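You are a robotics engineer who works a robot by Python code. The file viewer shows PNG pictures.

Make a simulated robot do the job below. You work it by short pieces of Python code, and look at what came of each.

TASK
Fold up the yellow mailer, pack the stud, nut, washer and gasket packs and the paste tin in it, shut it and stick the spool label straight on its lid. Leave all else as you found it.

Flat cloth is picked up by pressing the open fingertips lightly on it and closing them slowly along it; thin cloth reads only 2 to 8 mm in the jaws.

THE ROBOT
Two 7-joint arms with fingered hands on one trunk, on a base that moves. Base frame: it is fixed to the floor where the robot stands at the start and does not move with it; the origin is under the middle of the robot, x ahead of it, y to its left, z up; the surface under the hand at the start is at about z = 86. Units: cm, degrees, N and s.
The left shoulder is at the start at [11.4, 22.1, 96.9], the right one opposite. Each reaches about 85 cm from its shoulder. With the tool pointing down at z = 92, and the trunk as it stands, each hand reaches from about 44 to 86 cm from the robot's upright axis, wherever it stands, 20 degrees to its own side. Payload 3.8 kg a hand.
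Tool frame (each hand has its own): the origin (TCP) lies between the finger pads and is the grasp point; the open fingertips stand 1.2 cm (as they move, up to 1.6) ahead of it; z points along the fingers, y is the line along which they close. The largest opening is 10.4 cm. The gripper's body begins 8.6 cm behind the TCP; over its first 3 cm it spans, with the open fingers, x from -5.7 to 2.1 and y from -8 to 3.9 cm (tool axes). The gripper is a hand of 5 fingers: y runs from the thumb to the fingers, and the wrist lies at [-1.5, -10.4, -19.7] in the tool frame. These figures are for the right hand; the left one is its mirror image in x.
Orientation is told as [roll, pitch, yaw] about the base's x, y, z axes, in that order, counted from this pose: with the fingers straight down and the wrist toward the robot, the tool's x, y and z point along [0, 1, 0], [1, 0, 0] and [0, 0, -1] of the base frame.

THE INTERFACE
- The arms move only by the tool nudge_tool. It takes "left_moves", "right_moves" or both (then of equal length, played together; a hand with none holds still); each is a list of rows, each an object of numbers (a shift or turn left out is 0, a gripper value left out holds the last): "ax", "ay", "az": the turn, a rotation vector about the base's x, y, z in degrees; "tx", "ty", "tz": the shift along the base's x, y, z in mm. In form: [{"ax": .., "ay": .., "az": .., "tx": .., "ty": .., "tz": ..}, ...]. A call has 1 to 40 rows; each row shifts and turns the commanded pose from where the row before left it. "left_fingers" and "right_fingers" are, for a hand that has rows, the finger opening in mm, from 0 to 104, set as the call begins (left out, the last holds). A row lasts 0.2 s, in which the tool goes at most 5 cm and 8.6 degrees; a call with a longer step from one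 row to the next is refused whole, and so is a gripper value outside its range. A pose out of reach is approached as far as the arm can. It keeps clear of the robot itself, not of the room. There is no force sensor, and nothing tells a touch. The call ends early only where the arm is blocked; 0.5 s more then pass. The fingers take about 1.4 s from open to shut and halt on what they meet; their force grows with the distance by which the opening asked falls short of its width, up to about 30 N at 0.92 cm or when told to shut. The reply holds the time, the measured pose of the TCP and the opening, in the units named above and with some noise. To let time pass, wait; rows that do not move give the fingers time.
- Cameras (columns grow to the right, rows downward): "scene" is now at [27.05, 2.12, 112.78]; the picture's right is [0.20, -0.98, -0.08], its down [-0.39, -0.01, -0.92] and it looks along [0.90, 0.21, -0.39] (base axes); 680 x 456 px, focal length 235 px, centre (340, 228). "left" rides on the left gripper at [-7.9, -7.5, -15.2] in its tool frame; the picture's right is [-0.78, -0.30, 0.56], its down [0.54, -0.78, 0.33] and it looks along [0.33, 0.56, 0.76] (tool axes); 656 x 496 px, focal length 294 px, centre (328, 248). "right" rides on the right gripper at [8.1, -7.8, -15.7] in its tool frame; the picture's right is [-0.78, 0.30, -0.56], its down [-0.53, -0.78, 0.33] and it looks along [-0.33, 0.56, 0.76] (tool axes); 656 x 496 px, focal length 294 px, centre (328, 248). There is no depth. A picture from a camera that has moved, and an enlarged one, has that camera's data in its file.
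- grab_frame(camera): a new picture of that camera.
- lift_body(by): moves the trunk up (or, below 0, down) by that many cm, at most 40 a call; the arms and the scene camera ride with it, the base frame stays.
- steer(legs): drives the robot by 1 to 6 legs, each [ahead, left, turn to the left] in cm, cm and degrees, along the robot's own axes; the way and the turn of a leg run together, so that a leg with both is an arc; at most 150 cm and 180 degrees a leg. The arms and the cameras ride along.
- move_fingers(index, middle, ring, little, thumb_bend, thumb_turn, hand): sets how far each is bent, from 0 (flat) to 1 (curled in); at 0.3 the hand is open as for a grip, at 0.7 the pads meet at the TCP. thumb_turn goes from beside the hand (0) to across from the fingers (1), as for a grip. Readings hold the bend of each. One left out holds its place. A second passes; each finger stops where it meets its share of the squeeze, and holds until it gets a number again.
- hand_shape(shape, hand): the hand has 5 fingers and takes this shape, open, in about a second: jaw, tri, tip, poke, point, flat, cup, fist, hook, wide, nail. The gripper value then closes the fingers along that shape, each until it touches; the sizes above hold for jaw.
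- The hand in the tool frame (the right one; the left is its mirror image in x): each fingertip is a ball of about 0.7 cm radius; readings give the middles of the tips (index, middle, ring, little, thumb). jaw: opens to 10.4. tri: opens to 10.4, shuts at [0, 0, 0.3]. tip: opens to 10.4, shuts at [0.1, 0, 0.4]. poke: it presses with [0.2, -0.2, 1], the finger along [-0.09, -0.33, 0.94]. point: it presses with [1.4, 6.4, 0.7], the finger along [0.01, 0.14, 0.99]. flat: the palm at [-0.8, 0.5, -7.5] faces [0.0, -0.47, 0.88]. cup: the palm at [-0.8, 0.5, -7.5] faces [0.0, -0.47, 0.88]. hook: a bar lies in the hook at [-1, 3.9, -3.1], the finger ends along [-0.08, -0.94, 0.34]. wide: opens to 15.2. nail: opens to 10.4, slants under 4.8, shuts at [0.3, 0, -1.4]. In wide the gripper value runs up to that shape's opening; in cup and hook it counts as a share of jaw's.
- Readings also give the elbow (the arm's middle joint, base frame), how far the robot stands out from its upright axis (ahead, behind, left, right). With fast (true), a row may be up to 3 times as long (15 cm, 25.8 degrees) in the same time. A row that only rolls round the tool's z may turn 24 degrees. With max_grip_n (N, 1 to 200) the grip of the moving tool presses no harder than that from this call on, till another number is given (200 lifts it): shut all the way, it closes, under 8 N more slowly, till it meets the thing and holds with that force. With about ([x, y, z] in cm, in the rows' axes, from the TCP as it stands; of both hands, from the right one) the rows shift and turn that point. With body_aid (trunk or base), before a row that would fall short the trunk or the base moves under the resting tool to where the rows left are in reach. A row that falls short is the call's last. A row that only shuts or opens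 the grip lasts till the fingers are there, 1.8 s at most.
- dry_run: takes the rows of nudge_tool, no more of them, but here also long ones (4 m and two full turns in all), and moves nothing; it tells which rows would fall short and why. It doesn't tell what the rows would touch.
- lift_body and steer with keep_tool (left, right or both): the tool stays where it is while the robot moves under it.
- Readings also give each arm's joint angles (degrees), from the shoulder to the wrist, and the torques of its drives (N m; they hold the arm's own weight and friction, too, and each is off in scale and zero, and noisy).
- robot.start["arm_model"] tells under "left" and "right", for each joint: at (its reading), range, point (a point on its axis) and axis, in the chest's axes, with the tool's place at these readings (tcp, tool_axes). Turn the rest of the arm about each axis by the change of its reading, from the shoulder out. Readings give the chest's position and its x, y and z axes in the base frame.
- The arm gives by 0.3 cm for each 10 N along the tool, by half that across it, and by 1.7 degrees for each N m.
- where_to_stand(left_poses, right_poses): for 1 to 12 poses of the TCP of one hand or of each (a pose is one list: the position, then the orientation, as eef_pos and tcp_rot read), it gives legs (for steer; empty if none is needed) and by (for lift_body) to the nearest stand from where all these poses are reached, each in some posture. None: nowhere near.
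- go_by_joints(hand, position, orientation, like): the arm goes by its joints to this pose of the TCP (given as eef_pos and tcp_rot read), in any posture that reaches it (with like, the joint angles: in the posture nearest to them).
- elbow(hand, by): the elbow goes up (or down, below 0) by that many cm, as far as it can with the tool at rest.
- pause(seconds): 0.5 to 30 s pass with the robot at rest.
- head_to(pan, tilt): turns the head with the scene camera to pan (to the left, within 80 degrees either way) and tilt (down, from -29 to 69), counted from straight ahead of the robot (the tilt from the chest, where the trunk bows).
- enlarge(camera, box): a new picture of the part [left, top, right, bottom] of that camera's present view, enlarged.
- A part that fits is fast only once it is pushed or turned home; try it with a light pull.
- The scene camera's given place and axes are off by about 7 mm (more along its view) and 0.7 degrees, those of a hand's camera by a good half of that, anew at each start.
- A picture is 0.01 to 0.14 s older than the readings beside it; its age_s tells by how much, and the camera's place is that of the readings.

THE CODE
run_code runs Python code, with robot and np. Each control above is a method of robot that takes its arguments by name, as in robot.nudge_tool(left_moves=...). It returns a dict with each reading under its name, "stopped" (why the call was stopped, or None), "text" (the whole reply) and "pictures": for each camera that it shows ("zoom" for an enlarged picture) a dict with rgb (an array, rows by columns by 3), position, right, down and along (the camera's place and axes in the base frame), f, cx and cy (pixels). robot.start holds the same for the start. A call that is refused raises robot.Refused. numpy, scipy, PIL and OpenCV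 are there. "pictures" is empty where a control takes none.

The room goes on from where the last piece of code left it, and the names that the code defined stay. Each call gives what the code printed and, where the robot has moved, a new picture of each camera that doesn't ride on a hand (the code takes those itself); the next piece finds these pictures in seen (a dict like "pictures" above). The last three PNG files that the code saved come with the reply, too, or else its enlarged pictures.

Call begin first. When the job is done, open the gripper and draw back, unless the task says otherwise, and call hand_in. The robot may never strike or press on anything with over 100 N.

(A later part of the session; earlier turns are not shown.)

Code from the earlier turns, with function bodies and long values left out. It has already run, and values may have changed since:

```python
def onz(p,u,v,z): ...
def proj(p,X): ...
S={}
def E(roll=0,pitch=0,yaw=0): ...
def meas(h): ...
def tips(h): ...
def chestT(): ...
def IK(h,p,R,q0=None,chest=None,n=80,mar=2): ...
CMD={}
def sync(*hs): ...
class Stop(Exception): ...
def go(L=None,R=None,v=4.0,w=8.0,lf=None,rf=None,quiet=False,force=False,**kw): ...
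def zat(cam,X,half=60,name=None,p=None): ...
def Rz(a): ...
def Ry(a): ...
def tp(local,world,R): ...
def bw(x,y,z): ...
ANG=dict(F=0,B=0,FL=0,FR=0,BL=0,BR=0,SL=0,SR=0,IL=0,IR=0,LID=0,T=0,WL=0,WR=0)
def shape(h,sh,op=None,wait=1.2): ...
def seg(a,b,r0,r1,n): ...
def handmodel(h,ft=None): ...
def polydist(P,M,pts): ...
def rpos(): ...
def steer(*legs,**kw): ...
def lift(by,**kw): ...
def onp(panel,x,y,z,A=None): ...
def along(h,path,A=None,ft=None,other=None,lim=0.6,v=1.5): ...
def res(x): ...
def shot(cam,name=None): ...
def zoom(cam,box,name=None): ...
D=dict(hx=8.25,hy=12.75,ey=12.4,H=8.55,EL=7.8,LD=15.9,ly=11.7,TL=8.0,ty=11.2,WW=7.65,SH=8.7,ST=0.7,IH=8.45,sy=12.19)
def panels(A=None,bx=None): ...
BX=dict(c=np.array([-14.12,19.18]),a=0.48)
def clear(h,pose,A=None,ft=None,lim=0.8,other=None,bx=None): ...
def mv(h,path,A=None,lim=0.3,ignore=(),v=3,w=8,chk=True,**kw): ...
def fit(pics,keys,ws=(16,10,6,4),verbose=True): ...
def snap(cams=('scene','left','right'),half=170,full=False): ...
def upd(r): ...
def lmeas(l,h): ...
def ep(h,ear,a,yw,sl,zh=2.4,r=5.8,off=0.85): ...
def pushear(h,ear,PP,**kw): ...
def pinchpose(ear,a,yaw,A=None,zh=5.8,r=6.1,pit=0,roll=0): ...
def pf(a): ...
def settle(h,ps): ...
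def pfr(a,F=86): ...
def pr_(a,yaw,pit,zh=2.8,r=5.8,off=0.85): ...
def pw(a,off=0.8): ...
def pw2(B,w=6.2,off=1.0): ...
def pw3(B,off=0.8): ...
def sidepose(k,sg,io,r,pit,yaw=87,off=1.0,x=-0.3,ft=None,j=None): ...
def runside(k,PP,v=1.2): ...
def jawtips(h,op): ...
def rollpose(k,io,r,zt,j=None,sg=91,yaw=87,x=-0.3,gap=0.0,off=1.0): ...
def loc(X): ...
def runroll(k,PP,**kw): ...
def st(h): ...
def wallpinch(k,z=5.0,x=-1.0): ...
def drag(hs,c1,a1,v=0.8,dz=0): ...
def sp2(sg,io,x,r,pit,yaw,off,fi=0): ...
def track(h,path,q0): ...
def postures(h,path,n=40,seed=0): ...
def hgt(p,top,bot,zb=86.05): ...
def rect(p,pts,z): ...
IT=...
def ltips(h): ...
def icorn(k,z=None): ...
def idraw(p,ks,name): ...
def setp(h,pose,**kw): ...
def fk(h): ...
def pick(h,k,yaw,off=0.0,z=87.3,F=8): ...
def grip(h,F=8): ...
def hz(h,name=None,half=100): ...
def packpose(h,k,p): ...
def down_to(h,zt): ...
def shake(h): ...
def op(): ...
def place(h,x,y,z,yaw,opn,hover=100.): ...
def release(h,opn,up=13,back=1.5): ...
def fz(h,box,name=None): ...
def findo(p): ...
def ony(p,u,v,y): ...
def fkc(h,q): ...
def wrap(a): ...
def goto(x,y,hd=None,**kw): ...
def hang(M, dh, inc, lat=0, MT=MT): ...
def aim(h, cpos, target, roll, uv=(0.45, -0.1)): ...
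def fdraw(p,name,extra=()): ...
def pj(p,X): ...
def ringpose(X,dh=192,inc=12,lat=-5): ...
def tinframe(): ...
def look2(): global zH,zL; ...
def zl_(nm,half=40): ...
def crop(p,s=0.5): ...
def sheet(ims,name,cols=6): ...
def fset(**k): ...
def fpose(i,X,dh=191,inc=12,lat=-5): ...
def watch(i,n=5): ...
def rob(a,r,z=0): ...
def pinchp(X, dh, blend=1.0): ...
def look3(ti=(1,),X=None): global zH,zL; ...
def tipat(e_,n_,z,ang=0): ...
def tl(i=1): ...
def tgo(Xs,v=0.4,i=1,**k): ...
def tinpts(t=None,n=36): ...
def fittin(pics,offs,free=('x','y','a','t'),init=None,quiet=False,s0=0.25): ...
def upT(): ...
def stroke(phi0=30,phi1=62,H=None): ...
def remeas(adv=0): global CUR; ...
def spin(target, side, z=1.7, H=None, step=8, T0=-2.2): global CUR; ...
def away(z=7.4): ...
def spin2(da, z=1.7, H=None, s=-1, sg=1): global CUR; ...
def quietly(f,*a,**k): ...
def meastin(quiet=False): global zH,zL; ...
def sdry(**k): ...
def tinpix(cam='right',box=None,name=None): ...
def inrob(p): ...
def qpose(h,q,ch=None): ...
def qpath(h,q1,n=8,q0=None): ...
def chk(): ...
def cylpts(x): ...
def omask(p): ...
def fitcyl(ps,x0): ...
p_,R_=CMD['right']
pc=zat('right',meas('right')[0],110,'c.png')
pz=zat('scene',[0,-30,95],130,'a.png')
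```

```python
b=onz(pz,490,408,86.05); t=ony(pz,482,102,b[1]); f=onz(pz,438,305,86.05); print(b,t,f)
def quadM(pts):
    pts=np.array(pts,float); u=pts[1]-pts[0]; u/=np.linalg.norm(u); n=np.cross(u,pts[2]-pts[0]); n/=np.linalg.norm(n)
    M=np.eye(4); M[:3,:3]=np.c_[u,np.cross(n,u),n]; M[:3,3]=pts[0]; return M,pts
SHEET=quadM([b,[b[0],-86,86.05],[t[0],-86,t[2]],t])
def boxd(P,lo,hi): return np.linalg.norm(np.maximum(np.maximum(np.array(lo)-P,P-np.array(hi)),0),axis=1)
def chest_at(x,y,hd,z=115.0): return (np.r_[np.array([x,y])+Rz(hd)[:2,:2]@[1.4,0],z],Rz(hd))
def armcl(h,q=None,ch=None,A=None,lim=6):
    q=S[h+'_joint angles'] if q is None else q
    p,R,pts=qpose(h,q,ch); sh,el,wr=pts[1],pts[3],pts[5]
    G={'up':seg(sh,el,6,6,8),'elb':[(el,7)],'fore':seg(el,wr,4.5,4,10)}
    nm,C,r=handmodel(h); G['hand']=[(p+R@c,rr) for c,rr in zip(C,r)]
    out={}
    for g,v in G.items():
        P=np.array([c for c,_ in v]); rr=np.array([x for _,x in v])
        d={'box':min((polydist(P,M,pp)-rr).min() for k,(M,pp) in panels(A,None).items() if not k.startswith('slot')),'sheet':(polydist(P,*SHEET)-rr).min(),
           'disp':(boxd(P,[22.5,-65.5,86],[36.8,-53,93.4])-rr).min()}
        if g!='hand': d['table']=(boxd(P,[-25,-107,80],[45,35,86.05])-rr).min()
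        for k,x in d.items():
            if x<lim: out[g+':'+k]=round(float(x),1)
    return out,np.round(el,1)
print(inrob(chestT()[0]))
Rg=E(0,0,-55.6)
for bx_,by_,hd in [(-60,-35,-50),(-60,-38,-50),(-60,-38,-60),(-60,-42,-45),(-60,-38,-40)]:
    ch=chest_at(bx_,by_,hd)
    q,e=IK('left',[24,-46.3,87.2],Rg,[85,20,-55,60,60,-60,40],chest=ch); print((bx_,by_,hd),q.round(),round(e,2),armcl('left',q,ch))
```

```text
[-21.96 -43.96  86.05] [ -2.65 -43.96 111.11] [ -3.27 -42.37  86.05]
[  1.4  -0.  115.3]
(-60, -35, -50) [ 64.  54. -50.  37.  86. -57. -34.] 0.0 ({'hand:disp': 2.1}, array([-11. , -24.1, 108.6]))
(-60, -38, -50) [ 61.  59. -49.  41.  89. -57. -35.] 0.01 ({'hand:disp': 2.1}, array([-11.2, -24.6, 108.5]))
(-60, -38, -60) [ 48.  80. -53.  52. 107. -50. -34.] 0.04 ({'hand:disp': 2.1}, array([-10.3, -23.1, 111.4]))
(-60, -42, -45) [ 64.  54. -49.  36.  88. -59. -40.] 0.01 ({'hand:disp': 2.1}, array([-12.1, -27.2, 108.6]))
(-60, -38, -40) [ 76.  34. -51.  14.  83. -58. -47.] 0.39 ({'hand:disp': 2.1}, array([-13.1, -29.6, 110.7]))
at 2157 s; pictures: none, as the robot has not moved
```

```python
goto(-102,-36,0); goto(-102,-38,-55)
shape('left','tri',64,1.0)
c_,hd_=rpos()
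Pt=(np.r_[c_+[83,11],99.],E(0,0,-20))
print(meas('left')[0],sdry(L=[Pt]))
go(L=[Pt],v=4,w=8)
q=S['left_joint angles']
for xx in (-100,-90,-80,-70,-60):
    print(xx,armcl('left',q,chest_at(xx,-38,-55),lim=9),armcl('right',None,chest_at(xx,-38,-55),lim=9))
```

```text
None [] (array([-101.72,  -36.49]), 0.1)
None [] (array([-101.93,  -36.12]), -55.5)
None [] (array([-102.04,  -38.09]), -55.6)
[-56.09 -62.89 106.  ] every row is in reach
left p [-19.15 -26.95  98.97] eul [ -0.   0. -20.] err [-0.11  0.14 -0.03] [ 0.   0.4 -0.2] open 6.25 q [  4.  66.  48.  74.  51. -83.  -2.]
-100 ({}, array([-54.7, -16.2, 105.2])) ({}, array([-129.9,  -80.3,  117. ]))
-90 ({}, array([-44.7, -16.2, 105.2])) ({}, array([-119.9,  -80.3,  117. ]))
-80 ({}, array([-34.7, -16.2, 105.2])) ({}, array([-109.9,  -80.3,  117. ]))
-70 ({'elb:box': 8.8, 'fore:box': 7.7}, array([-24.7, -16.2, 105.2])) ({}, array([-99.9, -80.3, 117. ]))
-60 ({'up:box': 6.3, 'elb:box': 5.3, 'fore:box': 3.1}, array([-14.7, -16.2, 105.2])) ({}, array([-89.9, -80.3, 117. ]))
at 2171 s; pictures: scene
```

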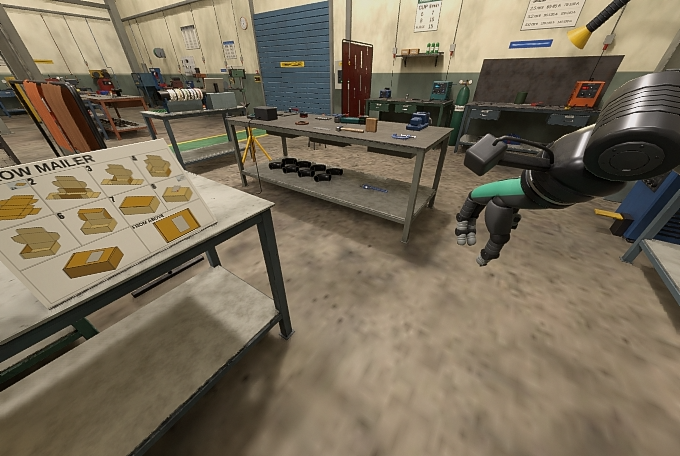

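```python
upd(robot.head_to(pan=50,tilt=28))
goto(-72,-38,None)
print(meas('left')[0],armcl('left',lim=9))
p_,R_=CMD['left']
go(L=[(p_+[0.5,-6,0],E(0,0,-35))],v=2,w=5); print(armcl('left',lim=9))
goto(-61,-38,None)
print(meas('left')[0],armcl('left',lim=9))
pl=shot('left','a.png')
```

```text
None [] (array([-72.21, -38.35]), -55.8)
[ 10.71 -27.85  98.8 ] ({'elb:box': 8.9, 'fore:box': 7.9}, array([-27.4, -15.8, 104.3]))
left p [ 10.98 -33.83  99.  ] eul [  0.   0. -35.] err [-0.23  0.03  0.2 ] [0.3 0.1 0.1] open 6.25 q [ 13.  72.  31.  68.  64. -78. -11.]
({'hand:sheet': 6.7}, array([-25.9, -17.2, 107.1]))
None [] (array([-61.26, -37.61]), -56.0)
[ 22.29 -33.07  99.  ] ({'up:box': 6.8, 'elb:box': 5.8, 'fore:box': 4.8}, array([-14.9, -16.6, 107. ]))
at 2178 s; pictures: scene, a.png
```

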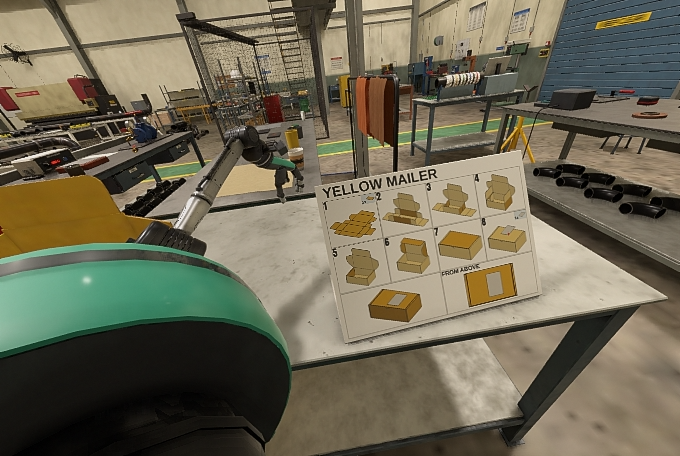

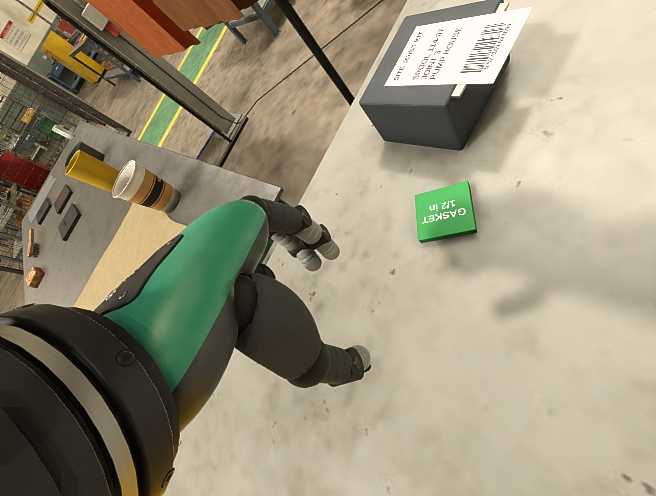

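```python
zoom('scene',[320,215,560,345],'c.png')
go(L=[([22.5,-41,95.],E(0,0,-55.6))],v=2,w=5); print(armcl('left',lim=7)); upd(robot.pause(seconds=0.5))
pl=zat('left',[24,-46.3,87],75,'a.png'); idraw(pl,['gask'],'a.png')
pd=zat('left',[28,-57,92],130,'b.png')
```

```text
left p [ 22.53 -41.16  95.13] eul [  0.   0. -56.] err [ 0.03 -0.16  0.13] [ 0.1 -0.  -0. ] open 6.25 q [ 42.  68.   0.  55.  73. -75. -33.]
({'elb:box': 6.7}, array([-12.6, -21.5, 107.1]))
at 2180 s; pictures: scene, c.png, a.png, b.png
```

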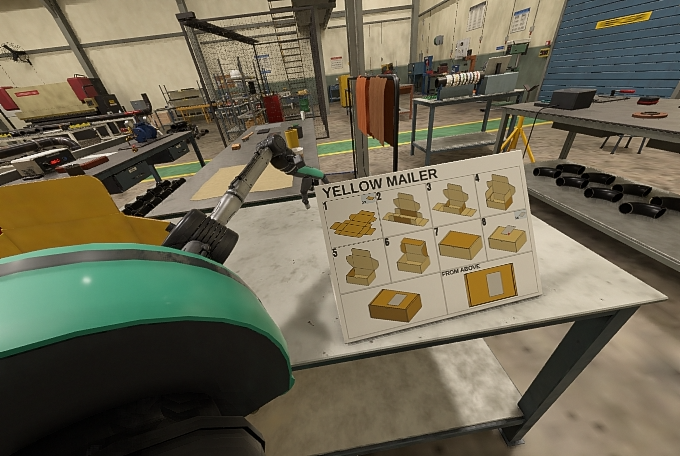

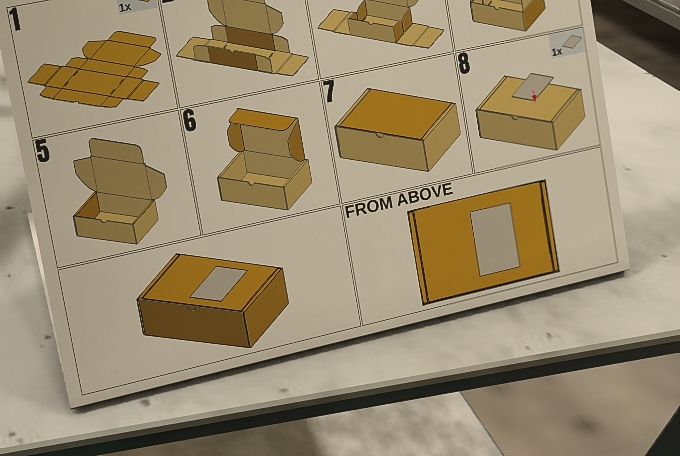

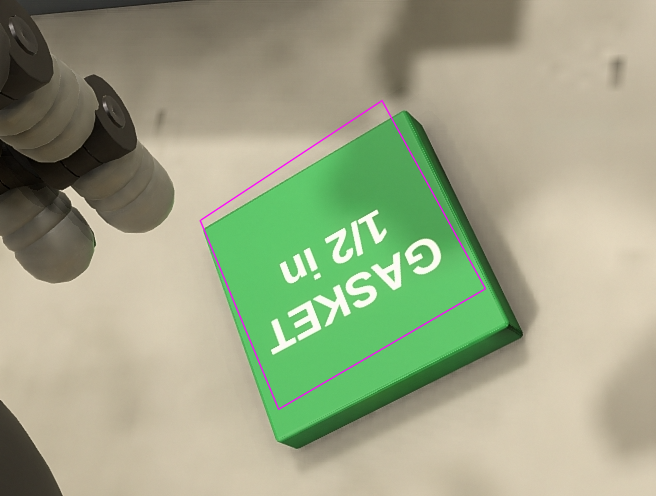

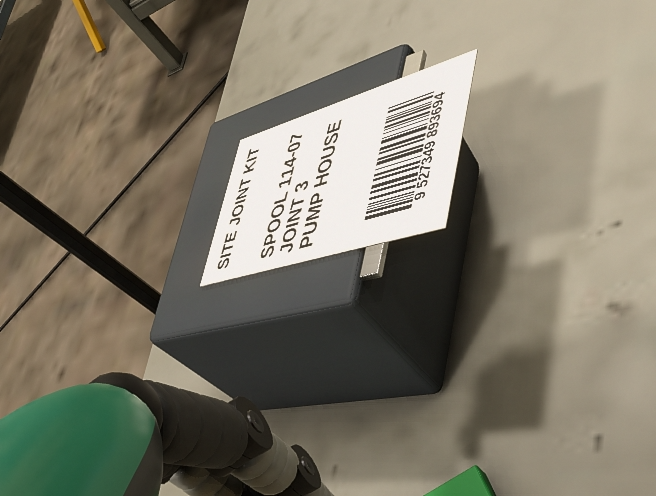

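```python
print(hgt(pl,(509,320),(523,336)),hgt(pl,(277,441),(297,448)))
for zt in (86.9,87.0,87.15):
    C=np.array([onz(pl,u,v,zt) for u,v in [(203,229),(406,110),(509,320),(277,441)]])
    print(zt,C.mean(0),np.linalg.norm(C-np.roll(C,1,0),axis=1).round(2),np.degrees(np.arctan2(*(C-np.roll(C,1,0))[:,1::-1].T)).round(1))
go(L=[([23.3,-45.2,91.],E(0,0,-55.6))],v=1.5,w=5); print(armcl('left',lim=7)); upd(robot.pause(seconds=0.5))
pl2=zat('left',[23.5,-45.8,87],90,'a.png')
```

```text
(array([ 19.91, -44.92,  86.05]), np.float64(1.0200000000000007)) (array([ 24.57, -42.09,  86.05]), np.float64(0.9200000000000006))
86.9 [ 23.69 -45.88  86.9 ] [5.49 5.51 5.39 5.54] [ -58.7 -148.8  121.7   32.2]
87.0 [ 23.64 -45.85  87.  ] [5.47 5.48 5.37 5.52] [ -58.7 -148.8  121.7   32.2]
87.15 [ 23.57 -45.81  87.15] [5.43 5.45 5.34 5.49] [ -58.7 -148.8  121.7   32.2]
left p [ 23.41 -45.34  91.01] eul [  0.  -0. -56.] err [ 0.11 -0.14  0.01] [ 0.1 -0.1  0. ] open 6.25 q [ 51.  61.  -6.  48.  67. -71. -34.]
({'hand:disp': 2.6}, array([-12.2, -25.3, 105.8]))
at 2182 s; pictures: scene, a.png
```

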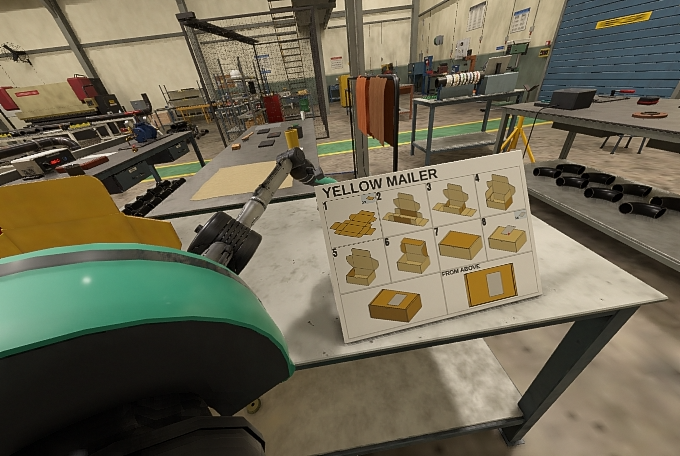

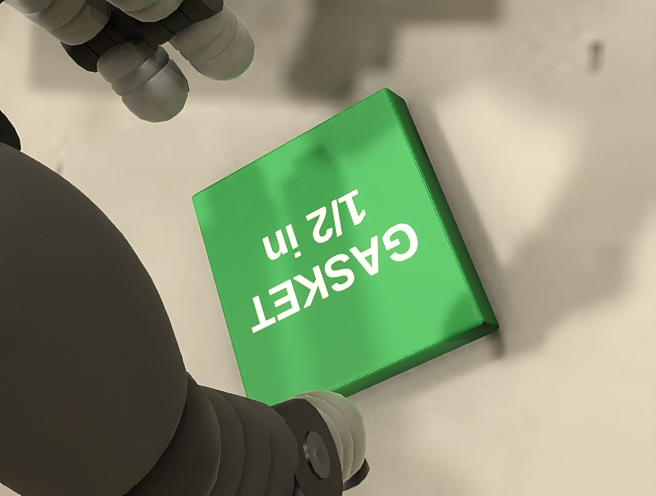

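```python
C=np.array([onz(pl2,u,v,87.03) for u,v in [(191,196),(387,87),(484,321)]]); print(C,(C[0]+C[2])/2,np.linalg.norm(C[1]-C[0]),np.linalg.norm(C[1]-C[2]))
IT['gask'].update(c=np.array([23.6,-45.8]),L=5.5,W=5.5,H=1.0,a=31.7)
Rg=E(0,0,-58.3)
setp('left',([23.6,-45.8,89.5],Rg),v=1,lf=68); upd(robot.pause(seconds=1.0))
settle('left',(np.array([23.6,-45.8,89.5]),Rg)); upd(robot.pause(seconds=0.3))
print(tips('left'),armcl('left',lim=5))
pl2=zat('left',[23.5,-45.8,87],110,'a.png')
```

```text
[[ 27.43 -46.67  87.03]
 [ 22.73 -49.51  87.03]
 [ 19.89 -44.87  87.03]] [ 23.66 -45.77  87.03] 5.490952652124358 5.434296491559717
left p [ 23.53 -46.    89.49] eul [ -0.   0. -58.] err [-0.07 -0.2  -0.01] [ 0.   0.1 -0.2] open 6.58 q [ 54.  58.  -7.  43.  67. -71. -40.]
Traceback (most recent call last):
  File "code269", line 6, in <module>
    settle('left',(np.array([23.6,-45.8,89.5]),Rg)); upd(robot.pause(seconds=0.3))
                                                         ~~~~~~~~~~~^^^^^^^^^^^^^
Refused: 0.3 is not a number from 0.5 to 30
at 2184 s; pictures: scene
```

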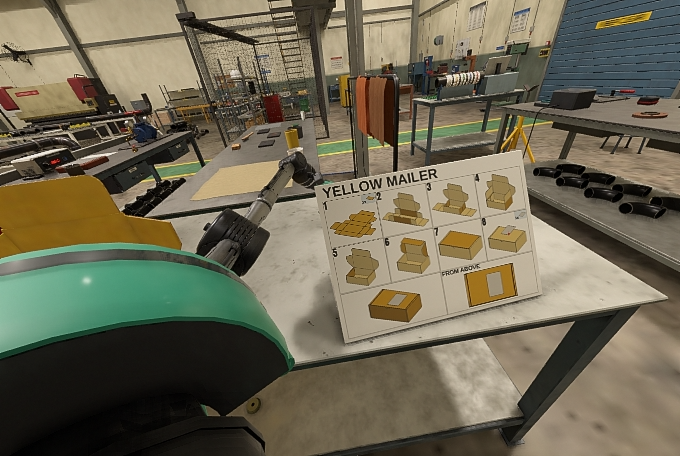

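```python
upd(robot.pause(seconds=0.5))
print(tips('left'),armcl('left',lim=5))
p_,R_=CMD['left']
setp('left',(p_+[0,0,-2.0],R_),v=0.7); upd(robot.pause(seconds=0.5))
print(tips('left'))
down_to('left',86.68)
pl2=zat('left',[23.5,-45.8,87],110,'a.png')
```

```text
[[ 25.03 -49.78  89.04]
 [ 26.61 -48.86  89.07]
 [ 25.42 -43.97  94.94]
 [ 26.49 -43.2   95.66]
 [ 21.6  -42.25  89.14]] ({'hand:disp': 2.0}, array([-11.9, -26.8, 105.9]))
left p [ 23.58 -45.7   87.57] eul [  0.   0. -59.] err [-0.02  0.1   0.07] [ 0.1 -0.1 -0.3] open 6.58 q [ 52.  58.  -7.  42.  67. -69. -42.]
[[ 24.9  -49.68  87.15]
 [ 26.48 -48.76  87.18]
 [ 25.3  -43.89  93.07]
 [ 26.38 -43.12  93.79]
 [ 21.49 -42.14  87.27]]
tips z [86.86 86.87 92.76 93.49 86.96]
at 2187 s; pictures: scene, a.png
```

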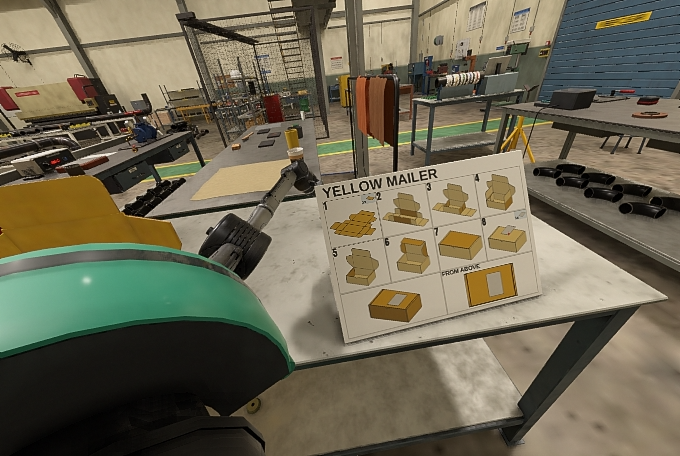

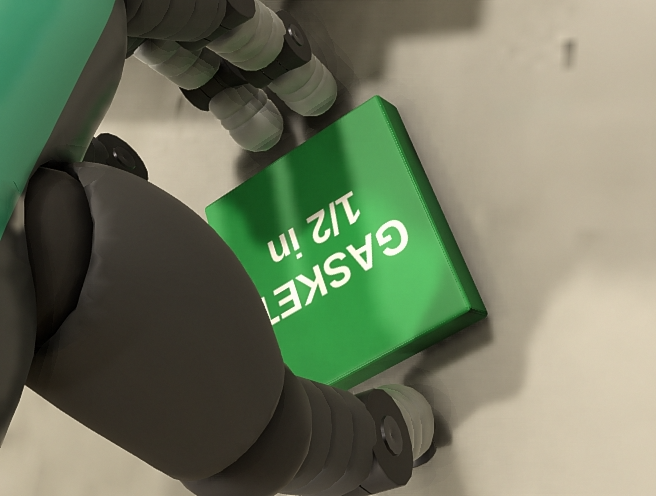

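```python
p_,R_=CMD['left']
setp('left',(p_+[0,0,-0.25],R_),v=0.3); upd(robot.pause(seconds=0.5)); print(tips('left')[[0,1,4]])
grip('left',12); print(tips('left')[[0,1,4]])
pl2=zat('left',[23.5,-45.8,87],110,'a.png')
```

```text
left p [ 23.66 -45.73  87.26] eul [  0.  -0. -58.] err [0.06 0.07 0.48] [-0.3 -0.3 -0.1] open 6.58 q [ 52.  57.  -6.  41.  67. -68. -42.]
[[ 25.01 -49.74  86.86]
 [ 26.59 -48.68  86.92]
 [ 21.57 -42.21  86.89]]
left p [ 23.67 -45.74  87.24] eul [  0.  -0. -58.] err [0.07 0.06 0.45] [-0.1 -0.3 -0.1] open 5.47 q [ 52.  57.  -7.  41.  67. -68. -42.]
open 4.98 [[-0.84, 3.1, 0.44], [0.85, 3.27, 0.45], [2.45, -0.72, -6.09], [3.59, -0.89, -6.75], [-0.07, -3.4, 0.37]]
[[ 24.58 -48.84  86.83]
 [ 26.1  -48.1   86.82]
 [ 21.82 -42.9   86.88]]
at 2190 s; pictures: scene, a.png
```

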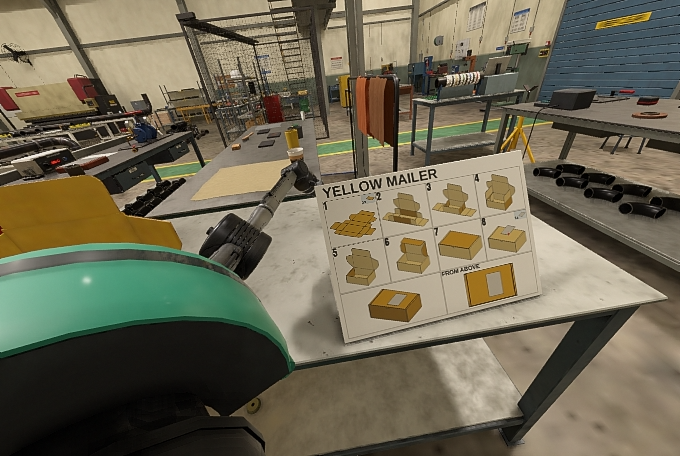

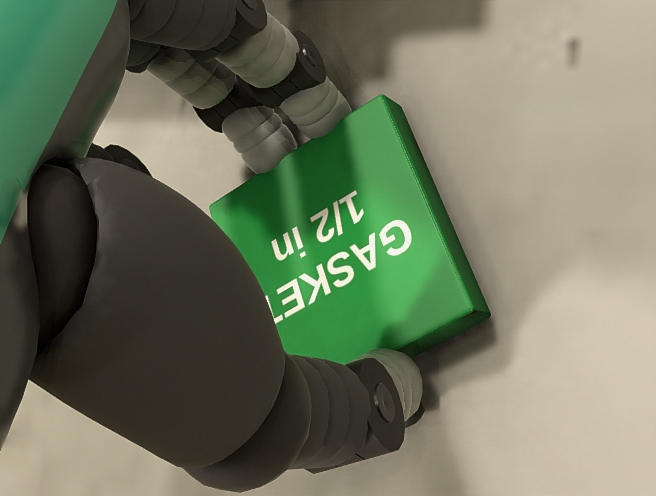

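```python
def gpix(h,name=None,half=110):
    p=shot(h); c=proj(p,meas(h)[0]); box=[int(c[0]-half),int(c[1]-half*.756),int(c[0]+half),int(c[1]+half*.756)]
    z=zoom(h,box,name); im=z['rgb'].astype(int); m=(im[...,1]>1.5*im[...,0])&(im[...,1]>1.4*im[...,2])&(im[...,1]>45); m[:,:150]=0
    ys,xs=np.nonzero(m); print('gask',len(xs),round(xs.mean(),1),round(ys.mean(),1),xs.max(),ys.min(),ys.max(),S[h+'_opening'])
sync('left'); p_,R_=CMD['left']
setp('left',(p_+[0,0,0.95],R_),v=0.3); upd(robot.pause(seconds=0.5)); gpix('left','a.png')
z_=CMD['left'][0][2]
setp('left',([22,-36,z_],E(0,0,-38)),v=1.5,w=4); upd(robot.pause(seconds=0.5)); gpix('left','b.png'); print(armcl('left',lim=7))
```

```text
left p [ 23.68 -45.73  87.65] eul [  0.   0. -58.] err [ 0.01  0.03 -0.56] [ 0.2  0.2 -0. ] open 4.93 q [ 53.  58.  -7.  41.  67. -69. -42.]
gask 40929 363.6 242.8 497 96 364 4.93
left p [ 21.9  -36.    87.79] eul [ -0.   0. -38.] err [-0.1  -0.   -0.42] [-0.1  0.2  0.1] open 4.92 q [  6.  69.  21.  66.  71. -61. -13.]
gask 40520 361.1 236.5 494 0 357 4.92
({'elb:box': 6.0, 'fore:box': 4.5}, array([-15.5, -16.2, 104.8]))
at 2194 s; pictures: scene, a.png, b.png
```

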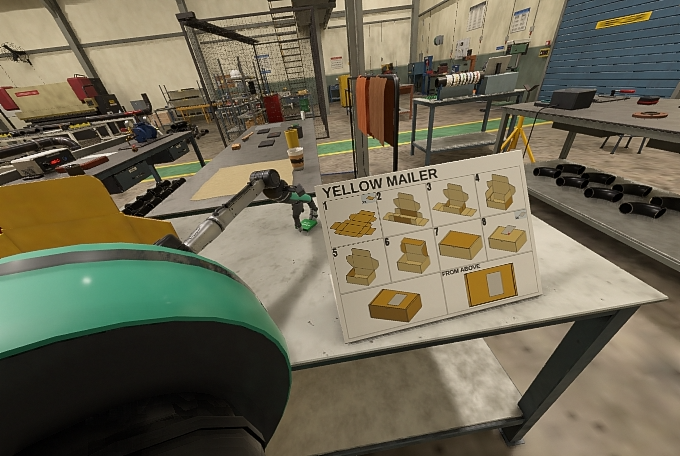

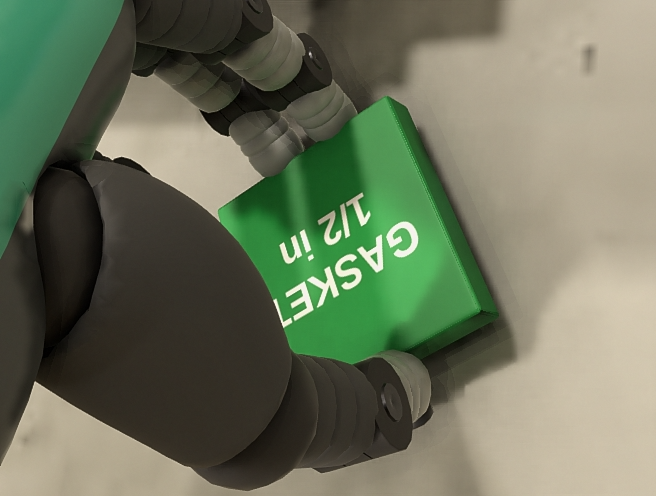

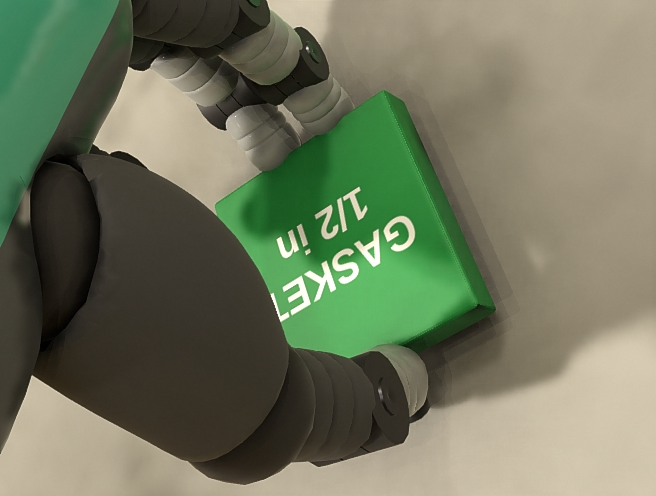

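```python
goto(-74,-34,None); gpix('left','a.png'); print(meas('left')[0],armcl('left',lim=7))
p_,R_=CMD['left']
setp('left',([p_[0]+1,-27,z_],E(0,0,-1)),v=1.5,w=4); upd(robot.pause(seconds=0.5)); print(armcl('left',lim=7))
c_,hd_=rpos(); d=np.array([-11.5,-20])-meas('left')[0][:2]
goto(c_[0]+d[0],c_[1]+d[1],None); gpix('left','b.png'); print(meas('left')[0],armcl('left',lim=7))
```

```text
None [] (array([-73.58, -34.38]), -55.8)
gask 40012 364.6 242.2 497 97 364 4.95
[  9.45 -32.49  87.67] ({'fore:box': 6.2}, array([-28.1, -12.9, 104.8]))
left p [ 10.51 -26.76  88.29] eul [-0.  0. -1.] err [0.06 0.24 0.08] [-0.1  0.  -0.1] open 4.95 q [ -4.  67.  30.  74.  45. -66.  31.]
({'fore:box': 6.9}, array([-29.4, -11.2, 104.3]))
None [] (array([-95.84, -27.  ]), -55.8)
gask 40855 367.0 241.6 500 96 364 4.99
[-11.86 -19.86  88.33] ({}, array([-51.8,  -4.2, 104.3]))
at 2201 s; pictures: scene, a.png, b.png
```

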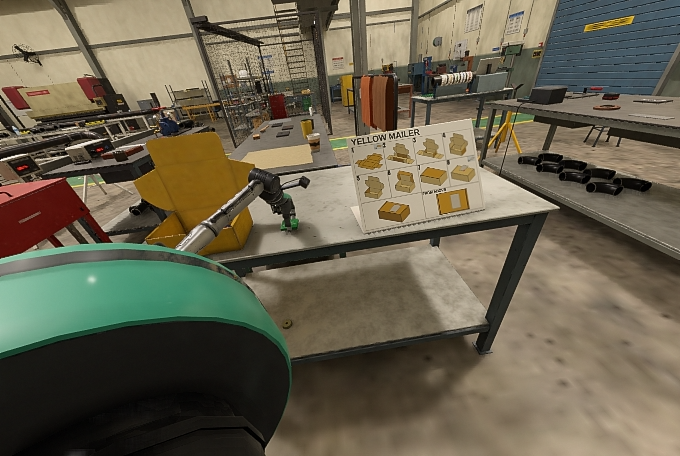

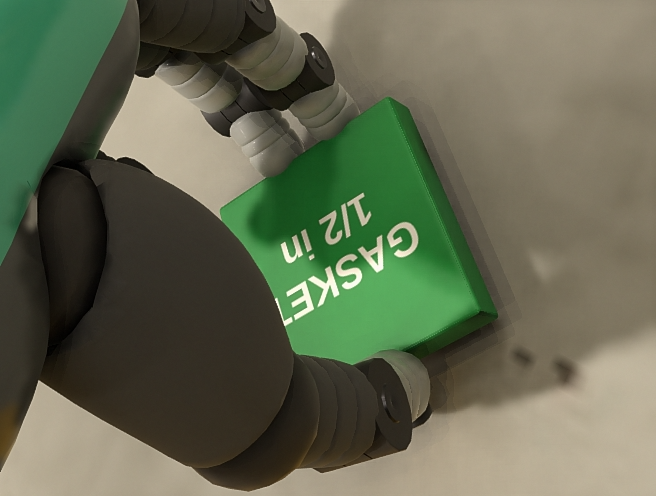

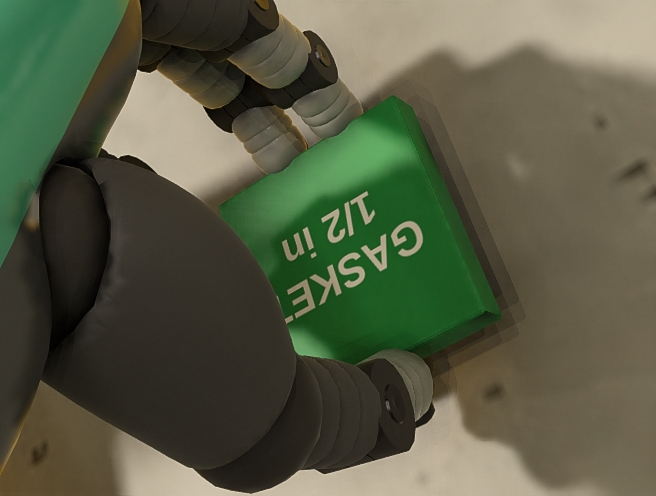

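```python
upd(robot.head_to(pan=15,tilt=34))
def keepgo(x,y,hd,keep):
    c,h=rpos(); dh_=wrap(hd-h); d=Rz(-h-dh_/2)[:2,:2]@(np.array([x,y])-c)
    if abs(dh_)>1: d=d*(np.radians(dh_)/2)/np.sin(np.radians(dh_)/2)
    steer([d[0],d[1],dh_],keep_tool=keep)
keepgo(-84,-20,-28,'left'); print(meas('left')[0],armcl('left',lim=8),armcl('right',lim=8),S['left_joint angles']); gpix('left','a.png')
sync('left','right')
print(inrob(meas('right')[0]))
```

```text
None [] (array([-83.94, -20.3 ]), -27.9)
[-11.47 -19.58  88.15] ({'hand:box': 7.5}, array([-45. ,   3.7,  99.1])) ({}, array([-91.4, -71.5, 114.9])) [51.0, 39.1, -28.5, 84.8, 24.5, -82.6, 43.6]
gask 40030 362.3 244.6 496 100 363 4.97
[ 45.9 -22.  105.8]
at 2207 s; pictures: scene, a.png
```

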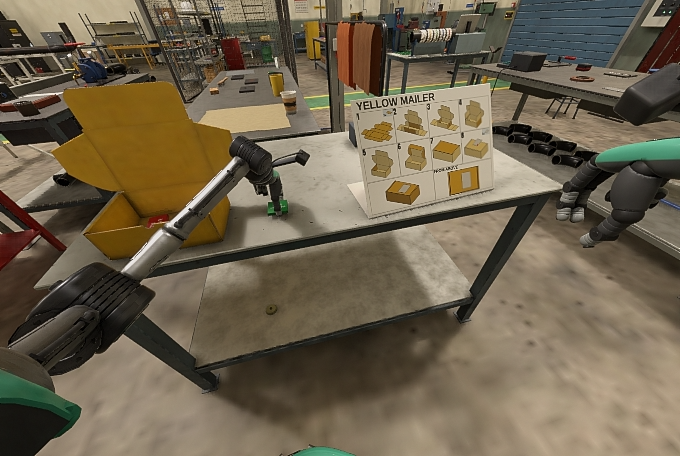

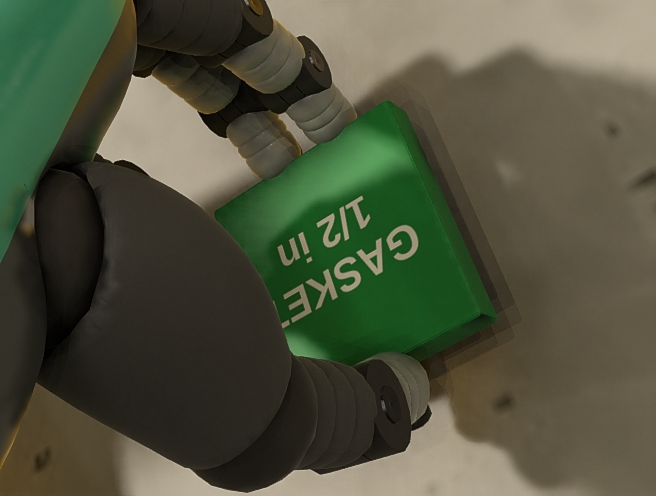

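```python
upd(robot.elbow(hand='left',by=12)); sync('left'); print(armcl('left',lim=9),S['left_joint angles'],op())
setp('left',([-11.5,-20,88.3],E(0,0,-40)),v=1.5,w=5); print(armcl('left',lim=9))
keepgo(-74,-6,-8,'left'); sync('left','right'); print(meas('left')[0],armcl('left',lim=8),armcl('right',lim=8),S['left_joint angles']); gpix('left','a.png')
Rp=E(0,0,-90+BX['a'])
Pp=[([-12.5,-19,88.3],E(0,0,-70)),([-14,-17,98.5],Rp),(bw(-1.0,4.9,98.5),Rp),(bw(1.0,5.1,92),Rp),(bw(1.0,5.1,88.7),Rp)]
Pp=[(np.array(p,float),R) for p,R in Pp]
print(sdry(L=Pp)); print(along('left',Pp,None,other=CMD['right'],lim=1.5))
q=S['left_joint angles']
for p,R in Pp:
    q,e=IK('left',p,R,q); print(q.round(),round(e,2),armcl('left',q,lim=6))
```

```text
({'hand:box': 7.5}, array([-42. ,   7.9, 110.7])) [85.0, 55.4, -82.5, 84.7, 50.1, -67.3, 64.1] (4.96, 3.66)
left p [-11.66 -19.88  88.5 ] eul [ -0.  -0. -40.] err [-0.16  0.12  0.2 ] [-0.3 -0.  -0. ] open 4.96 q [ 83.  60. -80.  80.  77. -49.  10.]
({'hand:box': 7.2}, array([-43. ,  10. , 110.7]))
None [] (array([-73.61,  -6.14]), -8.0)
[-11.46 -19.85  88.53] ({'hand:box': 7.0}, array([-36.6,  15.4, 109.7])) ({}, array([-63.2, -56.7, 114.8])) [87.9, 13.9, -85.3, 67.9, 64.1, -54.4, 27.2]
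gask 40759 377.5 240.0 511 93 363 4.91
every row is in reach
(42, {'table:midT': (1.2, 3), 'table:idxT': (1.2, 3), 'table:thT': (1.3, 4), 'IL:th': (0.8, 40), 'WL:wrist': (0.3, 41), 'BL:th': (1.3, 41), 'base:midT': (1.3, 41), 'base:idxT': (1.3, 41), 'base:thT': (1.4, 41)})
[ 85.  14. -79.  60.  88. -55. -21.] 0.04 ({'hand:box': 5.9}, array([-36.8,  15.7, 108.6]))
[ 93.  14. -72.  56. 101. -74. -44.] 0.01 ({'hand:box': 5.0}, array([-36.3,  15.4, 112.8]))
[ 87.  51. -65.  68. 111. -87. -65.] 0.0 ({'hand:box': 4.1}, array([-42.5,  33.1, 111.8]))
[ 82.  47. -66.  61. 110. -83. -73.] 0.02 ({'fore:box': 3.0, 'hand:box': 1.1}, array([-41.6,  31.4, 109.7]))
[ 79.  46. -67.  59. 110. -80. -75.] 0.0 ({'fore:box': 2.1, 'hand:box': 0.3}, array([-41.7,  31.2, 108.5]))
at 2215 s; pictures: scene, a.png
```

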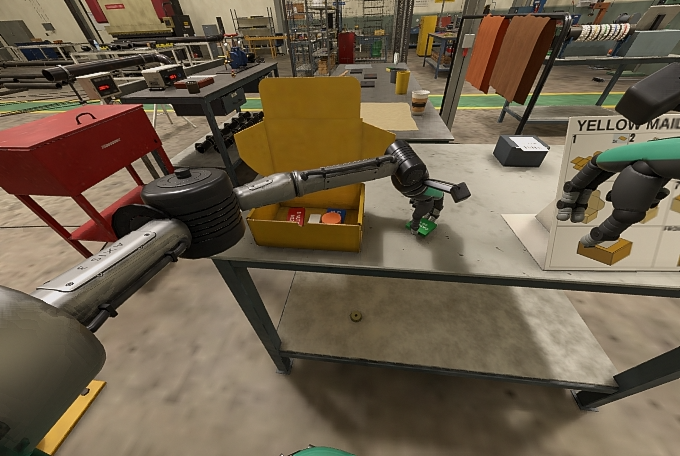

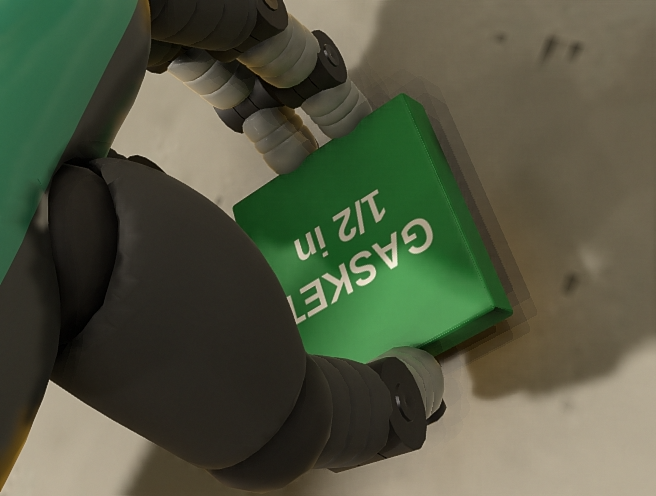

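```python
Rp=E(0,0,-81+BX['a'])
Pp=[([-12,-17,88.5],E(0,0,-70)),([-13.5,-14,98.3],Rp),(bw(-1.0,3.5,98.3),Rp),(bw(0.3,4.9,91),Rp)]
Pp=[(np.array(p,float),R) for p,R in Pp]
print(along('left',Pp+[(bw(0.3,4.9,88.7),Rp)],None,other=CMD['right'],lim=1.5))
mv('left',Pp[:1],v=1.5,w=5); gpix('left','a.png')
if S['left_opening']<4.7: raise Stop()
mv('left',Pp[1:],v=2,w=4); upd(robot.pause(seconds=0.5)); gpix('left','b.png'); print(loc(meas('left')[0]),armcl('left',lim=5))
```

```text
(39, {'table:midT': (1.4, 0), 'table:idxT': (1.4, 0), 'IL:th': (1.1, 37), 'base:midT': (1.3, 38), 'base:idxT': (1.3, 38), 'base:thT': (1.4, 38)})
gask 40702 371.7 246.2 505 100 369 4.91
gask 40408 364.9 243.8 498 98 366 4.91
[0.11 5.01 4.65] ({'fore:box': 5.0, 'hand:box': 1.1}, array([-43.6,  33.8, 108.9]))
at 2223 s; pictures: scene, a.png, b.png
```

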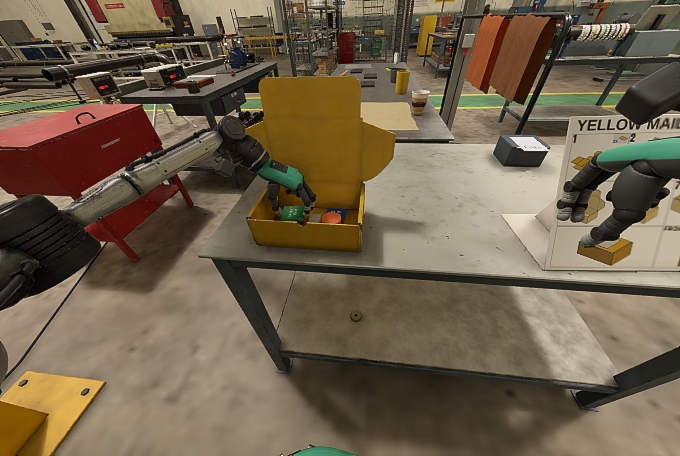

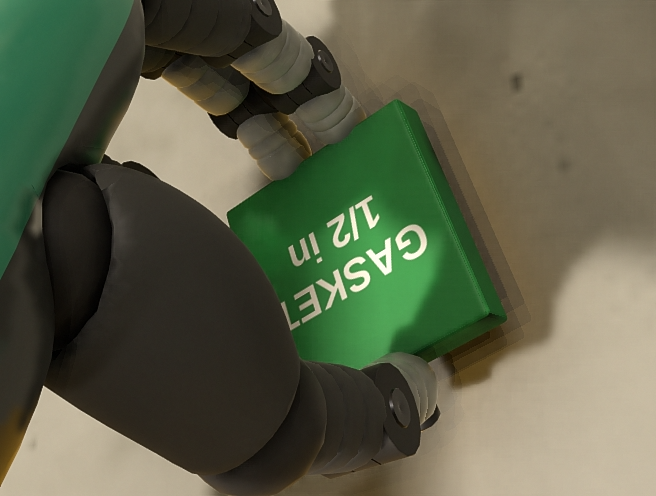

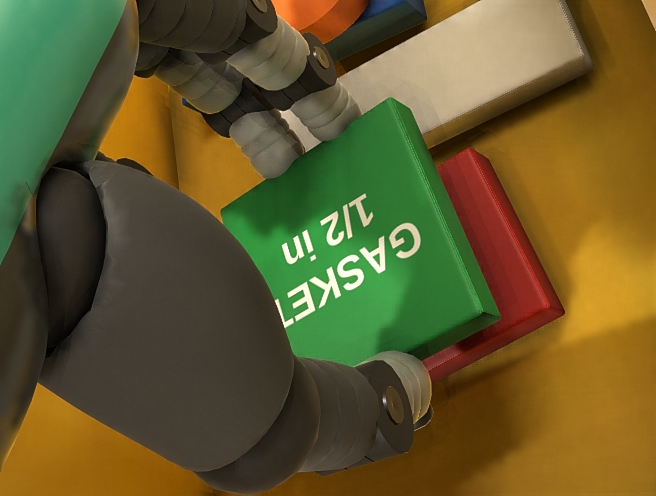

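```python
pl=shot('left'); c=proj(pl,meas('left')[0]); pz=zoom('left',[int(c[0]-110),int(c[1]-83.16),int(c[0]+110),int(c[1]+83.16)])
print(loc(onz(pz,470,147,87.47)),loc(onz(pz,555,313,87.47)))
d=bw(0.4,5.0,88.75)-meas('left')[0]
setp('left',(CMD['left'][0]+d,Rp),v=0.6); upd(robot.pause(seconds=0.5)); print(meas('left')[0],loc(meas('left')[0]))
gpix('left','a.png')
p_,R_=CMD['left']
setp('left',(p_+[0,0,0.01],R_),force=True,max_grip_n=200,lf=63); upd(robot.pause(seconds=1.0))
mv('left',[(p_+[0,0,3],R_)],v=1.0); mv('left',[(p_+[-2,-1,12],R_)],v=2.5); upd(robot.pause(seconds=0.5))
zat('left',bw(0,0,87),170,'b.png'); zat('scene',bw(0,0,88),60,'c.png')
```

```text
[-2.56  2.47  1.27] [-3.39  7.04  1.27]
left p [-11.81  13.08  88.88] eul [  0.   0. -82.] err [-0.05  0.18 -0.02] [0.1 0.  0. ] open 4.91 q [ 76.  51. -65.  68. 107. -74. -64.]
[-11.8   13.07  88.87] [0.54 5.06 2.67]
gask 39167 364.9 237.9 498 92 360 4.91
left p [-11.81  13.07  88.89] eul [  0.   0. -82.] err [-0.05  0.17 -0.02] [ 0.1 -0.1  0. ] open 6.49 q [ 76.  51. -65.  68. 107. -74. -64.]
at 2230 s; pictures: scene, a.png, b.png, c.png
```

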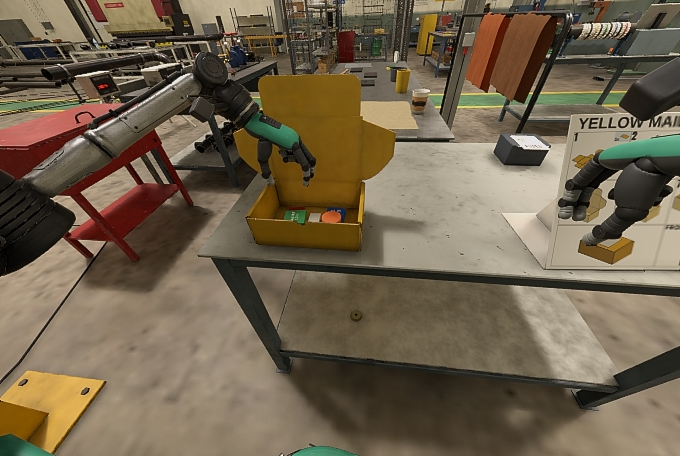

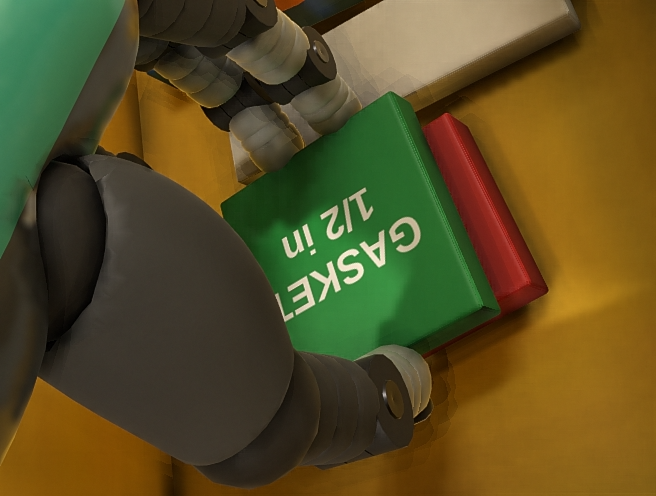

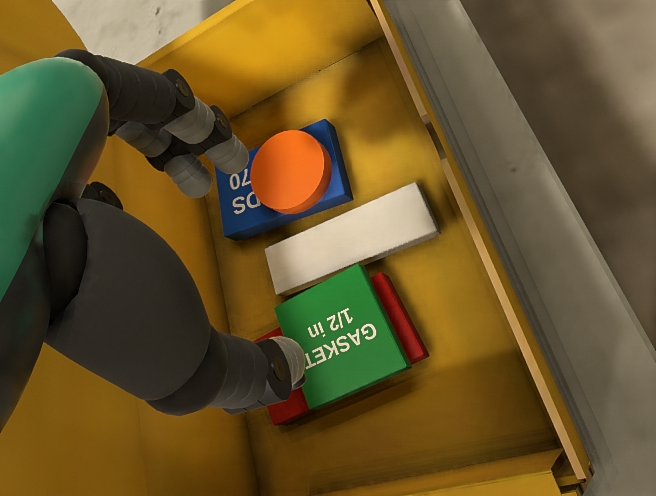

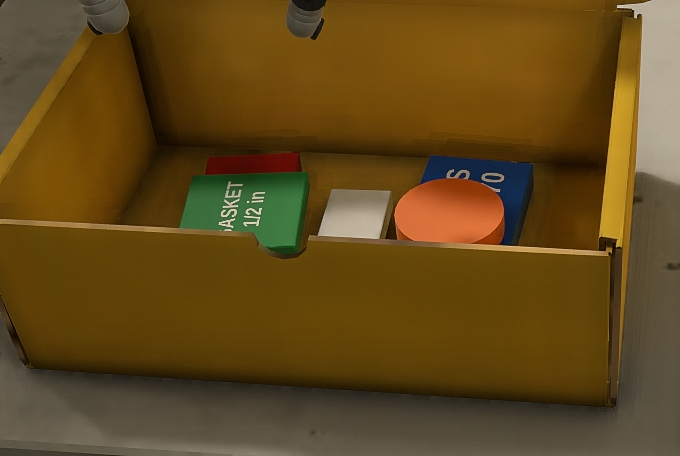

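```python
mv('left',[(bw(-12,12,104),E(0,0,-45)),(rob(48,-28,106),E(0,0,-10))],v=3,w=7)
goto(-74,8,0); upd(robot.head_to(pan=0,tilt=25))
print(ANG,D,BX)
```

```text
None [] (array([-73.75,  -5.99]), 0.1)
None [] (array([-73.97,   7.67]), 0.2)
{'F': 89.7, 'B': 85.7, 'FL': 90, 'FR': 90, 'BL': 90, 'BR': 90, 'SL': 90.7, 'SR': 90, 'IL': 180, 'IR': 180, 'LID': 0.3, 'T': 1.0, 'WL': 13.3, 'WR': 0.4, 'JL': 90, 'JR': 90} {'hx': 8.25, 'hy': 12.75, 'ey': 12.4, 'H': 8.55, 'EL': 7.8, 'LD': 15.9, 'ly': 11.7, 'TL': 8.0, 'ty': 11.2, 'WW': 7.65, 'SH': 8.7, 'ST': 0.7, 'IH': 8.45, 'sy': 12.19} {'c': array([-12.41,   8.02]), 'a': np.float64(-0.8321188241202533)}
at 2236 s; pictures: scene
```

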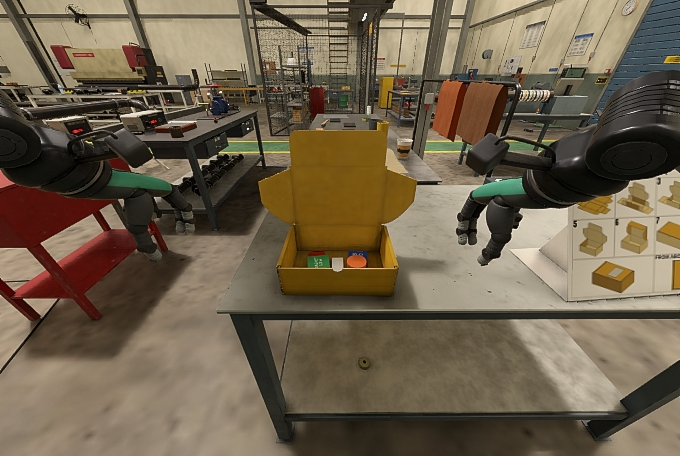

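```python
lift(10); goto(-69,8,0); upd(robot.head_to(pan=0,tilt=28))
go(L=(rob(40,-22,108),E(0,0,-20)),R=(rob(44,18,118),E(0,0,10)),v=4,w=8,quiet=True)
upd(robot.hand_shape(hand='left',shape='point')); shape('right','point',None,2.0)
print(S['left_fingertips'],S['right_fingertips'])
pics=snap(); fit(pics,['x','y','a','B','LID','WL','WR','T'])
IL_=np.array(S['left_fingertips'][0]); IR_=np.array(S['right_fingertips'][0])
def hs(h,yaw,up):
    # handshake pose: index on top, tool z heading yaw, raised by up
    s=1 if h=='left' else -1
    z=np.array([1.,0,0]); y=np.array([0,s,0.]); x=np.cross(y,z)
    return Rz(yaw)@Ry(-up)@np.c_[x,y,z]
def stopT(A,h=12.8,y=0.5,gap=0.0): return tp(IL_,onp('LID',h,y,0.85+gap,A),hs('left',-32,12))
def pushT(th,lid,r=6.6,y=0.0,gap=0.0):
    A={'T':th,'LID':lid}; return tp(IR_,onp('T',r,y,-0.85-gap,A),E(0,np.interp(th,[0,115],[15,-10]),25))
A0={'LID':6}
ps=stopT(A0); print(ps[0],clear('left',ps,{'LID':6,'T':115},lim=1.5)); print(sdry(L=[stopT(A0,gap=10),ps]))
for th in (0,30,60,90,115):
    p=pushT(th,6); print(th,p[0].round(1),clear('right',p,{'T':th,'LID':6},lim=1.5,other=ps))
print(sdry(R=[(rob(50,10,126),pushT(0,0)[1])]+[pushT(t,6) for t in (0,30,60,90,115)]))
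```

```text
None [] [-75.63   7.85 125.31]
None [] (array([-68.89,   8.36]), -0.1)
[[-1.44, 6.18, 0.0], [1.03, -0.69, -5.8], [2.52, -0.87, -6.21], [3.8, -1.03, -6.61], [-1.8, 3.03, -2.69]] [[1.4, 6.28, -0.05], [-1.0, -0.65, -5.74], [-2.59, -1.03, -6.31], [-3.69, -0.98, -6.7], [1.71, 3.09, -2.72]]
fit [-12.34   8.08] -0.83 {'B': 85.8, 'LID': 0.5, 'WL': 13.8, 'WR': -0.6, 'T': -3.5} res 0.53
[ -7.73   3.07 106.09] {'T:th': -0.8, 'LID:idxT': -0.0, 'T:thT': 0.0, 'T:idx': 0.2, 'LID:idx': 0.9}
left hand would fall short: row 1, 2 (row 1: joint 7 at its end (1 is at the shoulder); short by 1.1 cm and 4.0 degrees; another posture of the arm reaches the last pose; with body_aid the robot looks for a place from which the rows are in reach)
0 [ -8.2   4.1 118.8] {'T:idxT': 0.0, 'T:idx': 0.2}
30 [-11.8   4.1 117.6] {'T:idxT': -0.0, 'T:idx': 0.6}
60 [-14.5   4.1 114.7] {'T:idxT': -0.0, 'T:idx': 0.9}
90 [-15.7   4.1 110.7] {'T:idxT': -0.0, 'T:idx': 1.0}
115 [-15.2   4.2 107.3] {'other:idxT': -0.8, 'other:idx': -0.1, 'T:idxT': 0.0, 'T:idx': 1.0, 'other:th': 1.0}
every row is in reach
at 2247 s; pictures: scene, 3309_zoom.png
```

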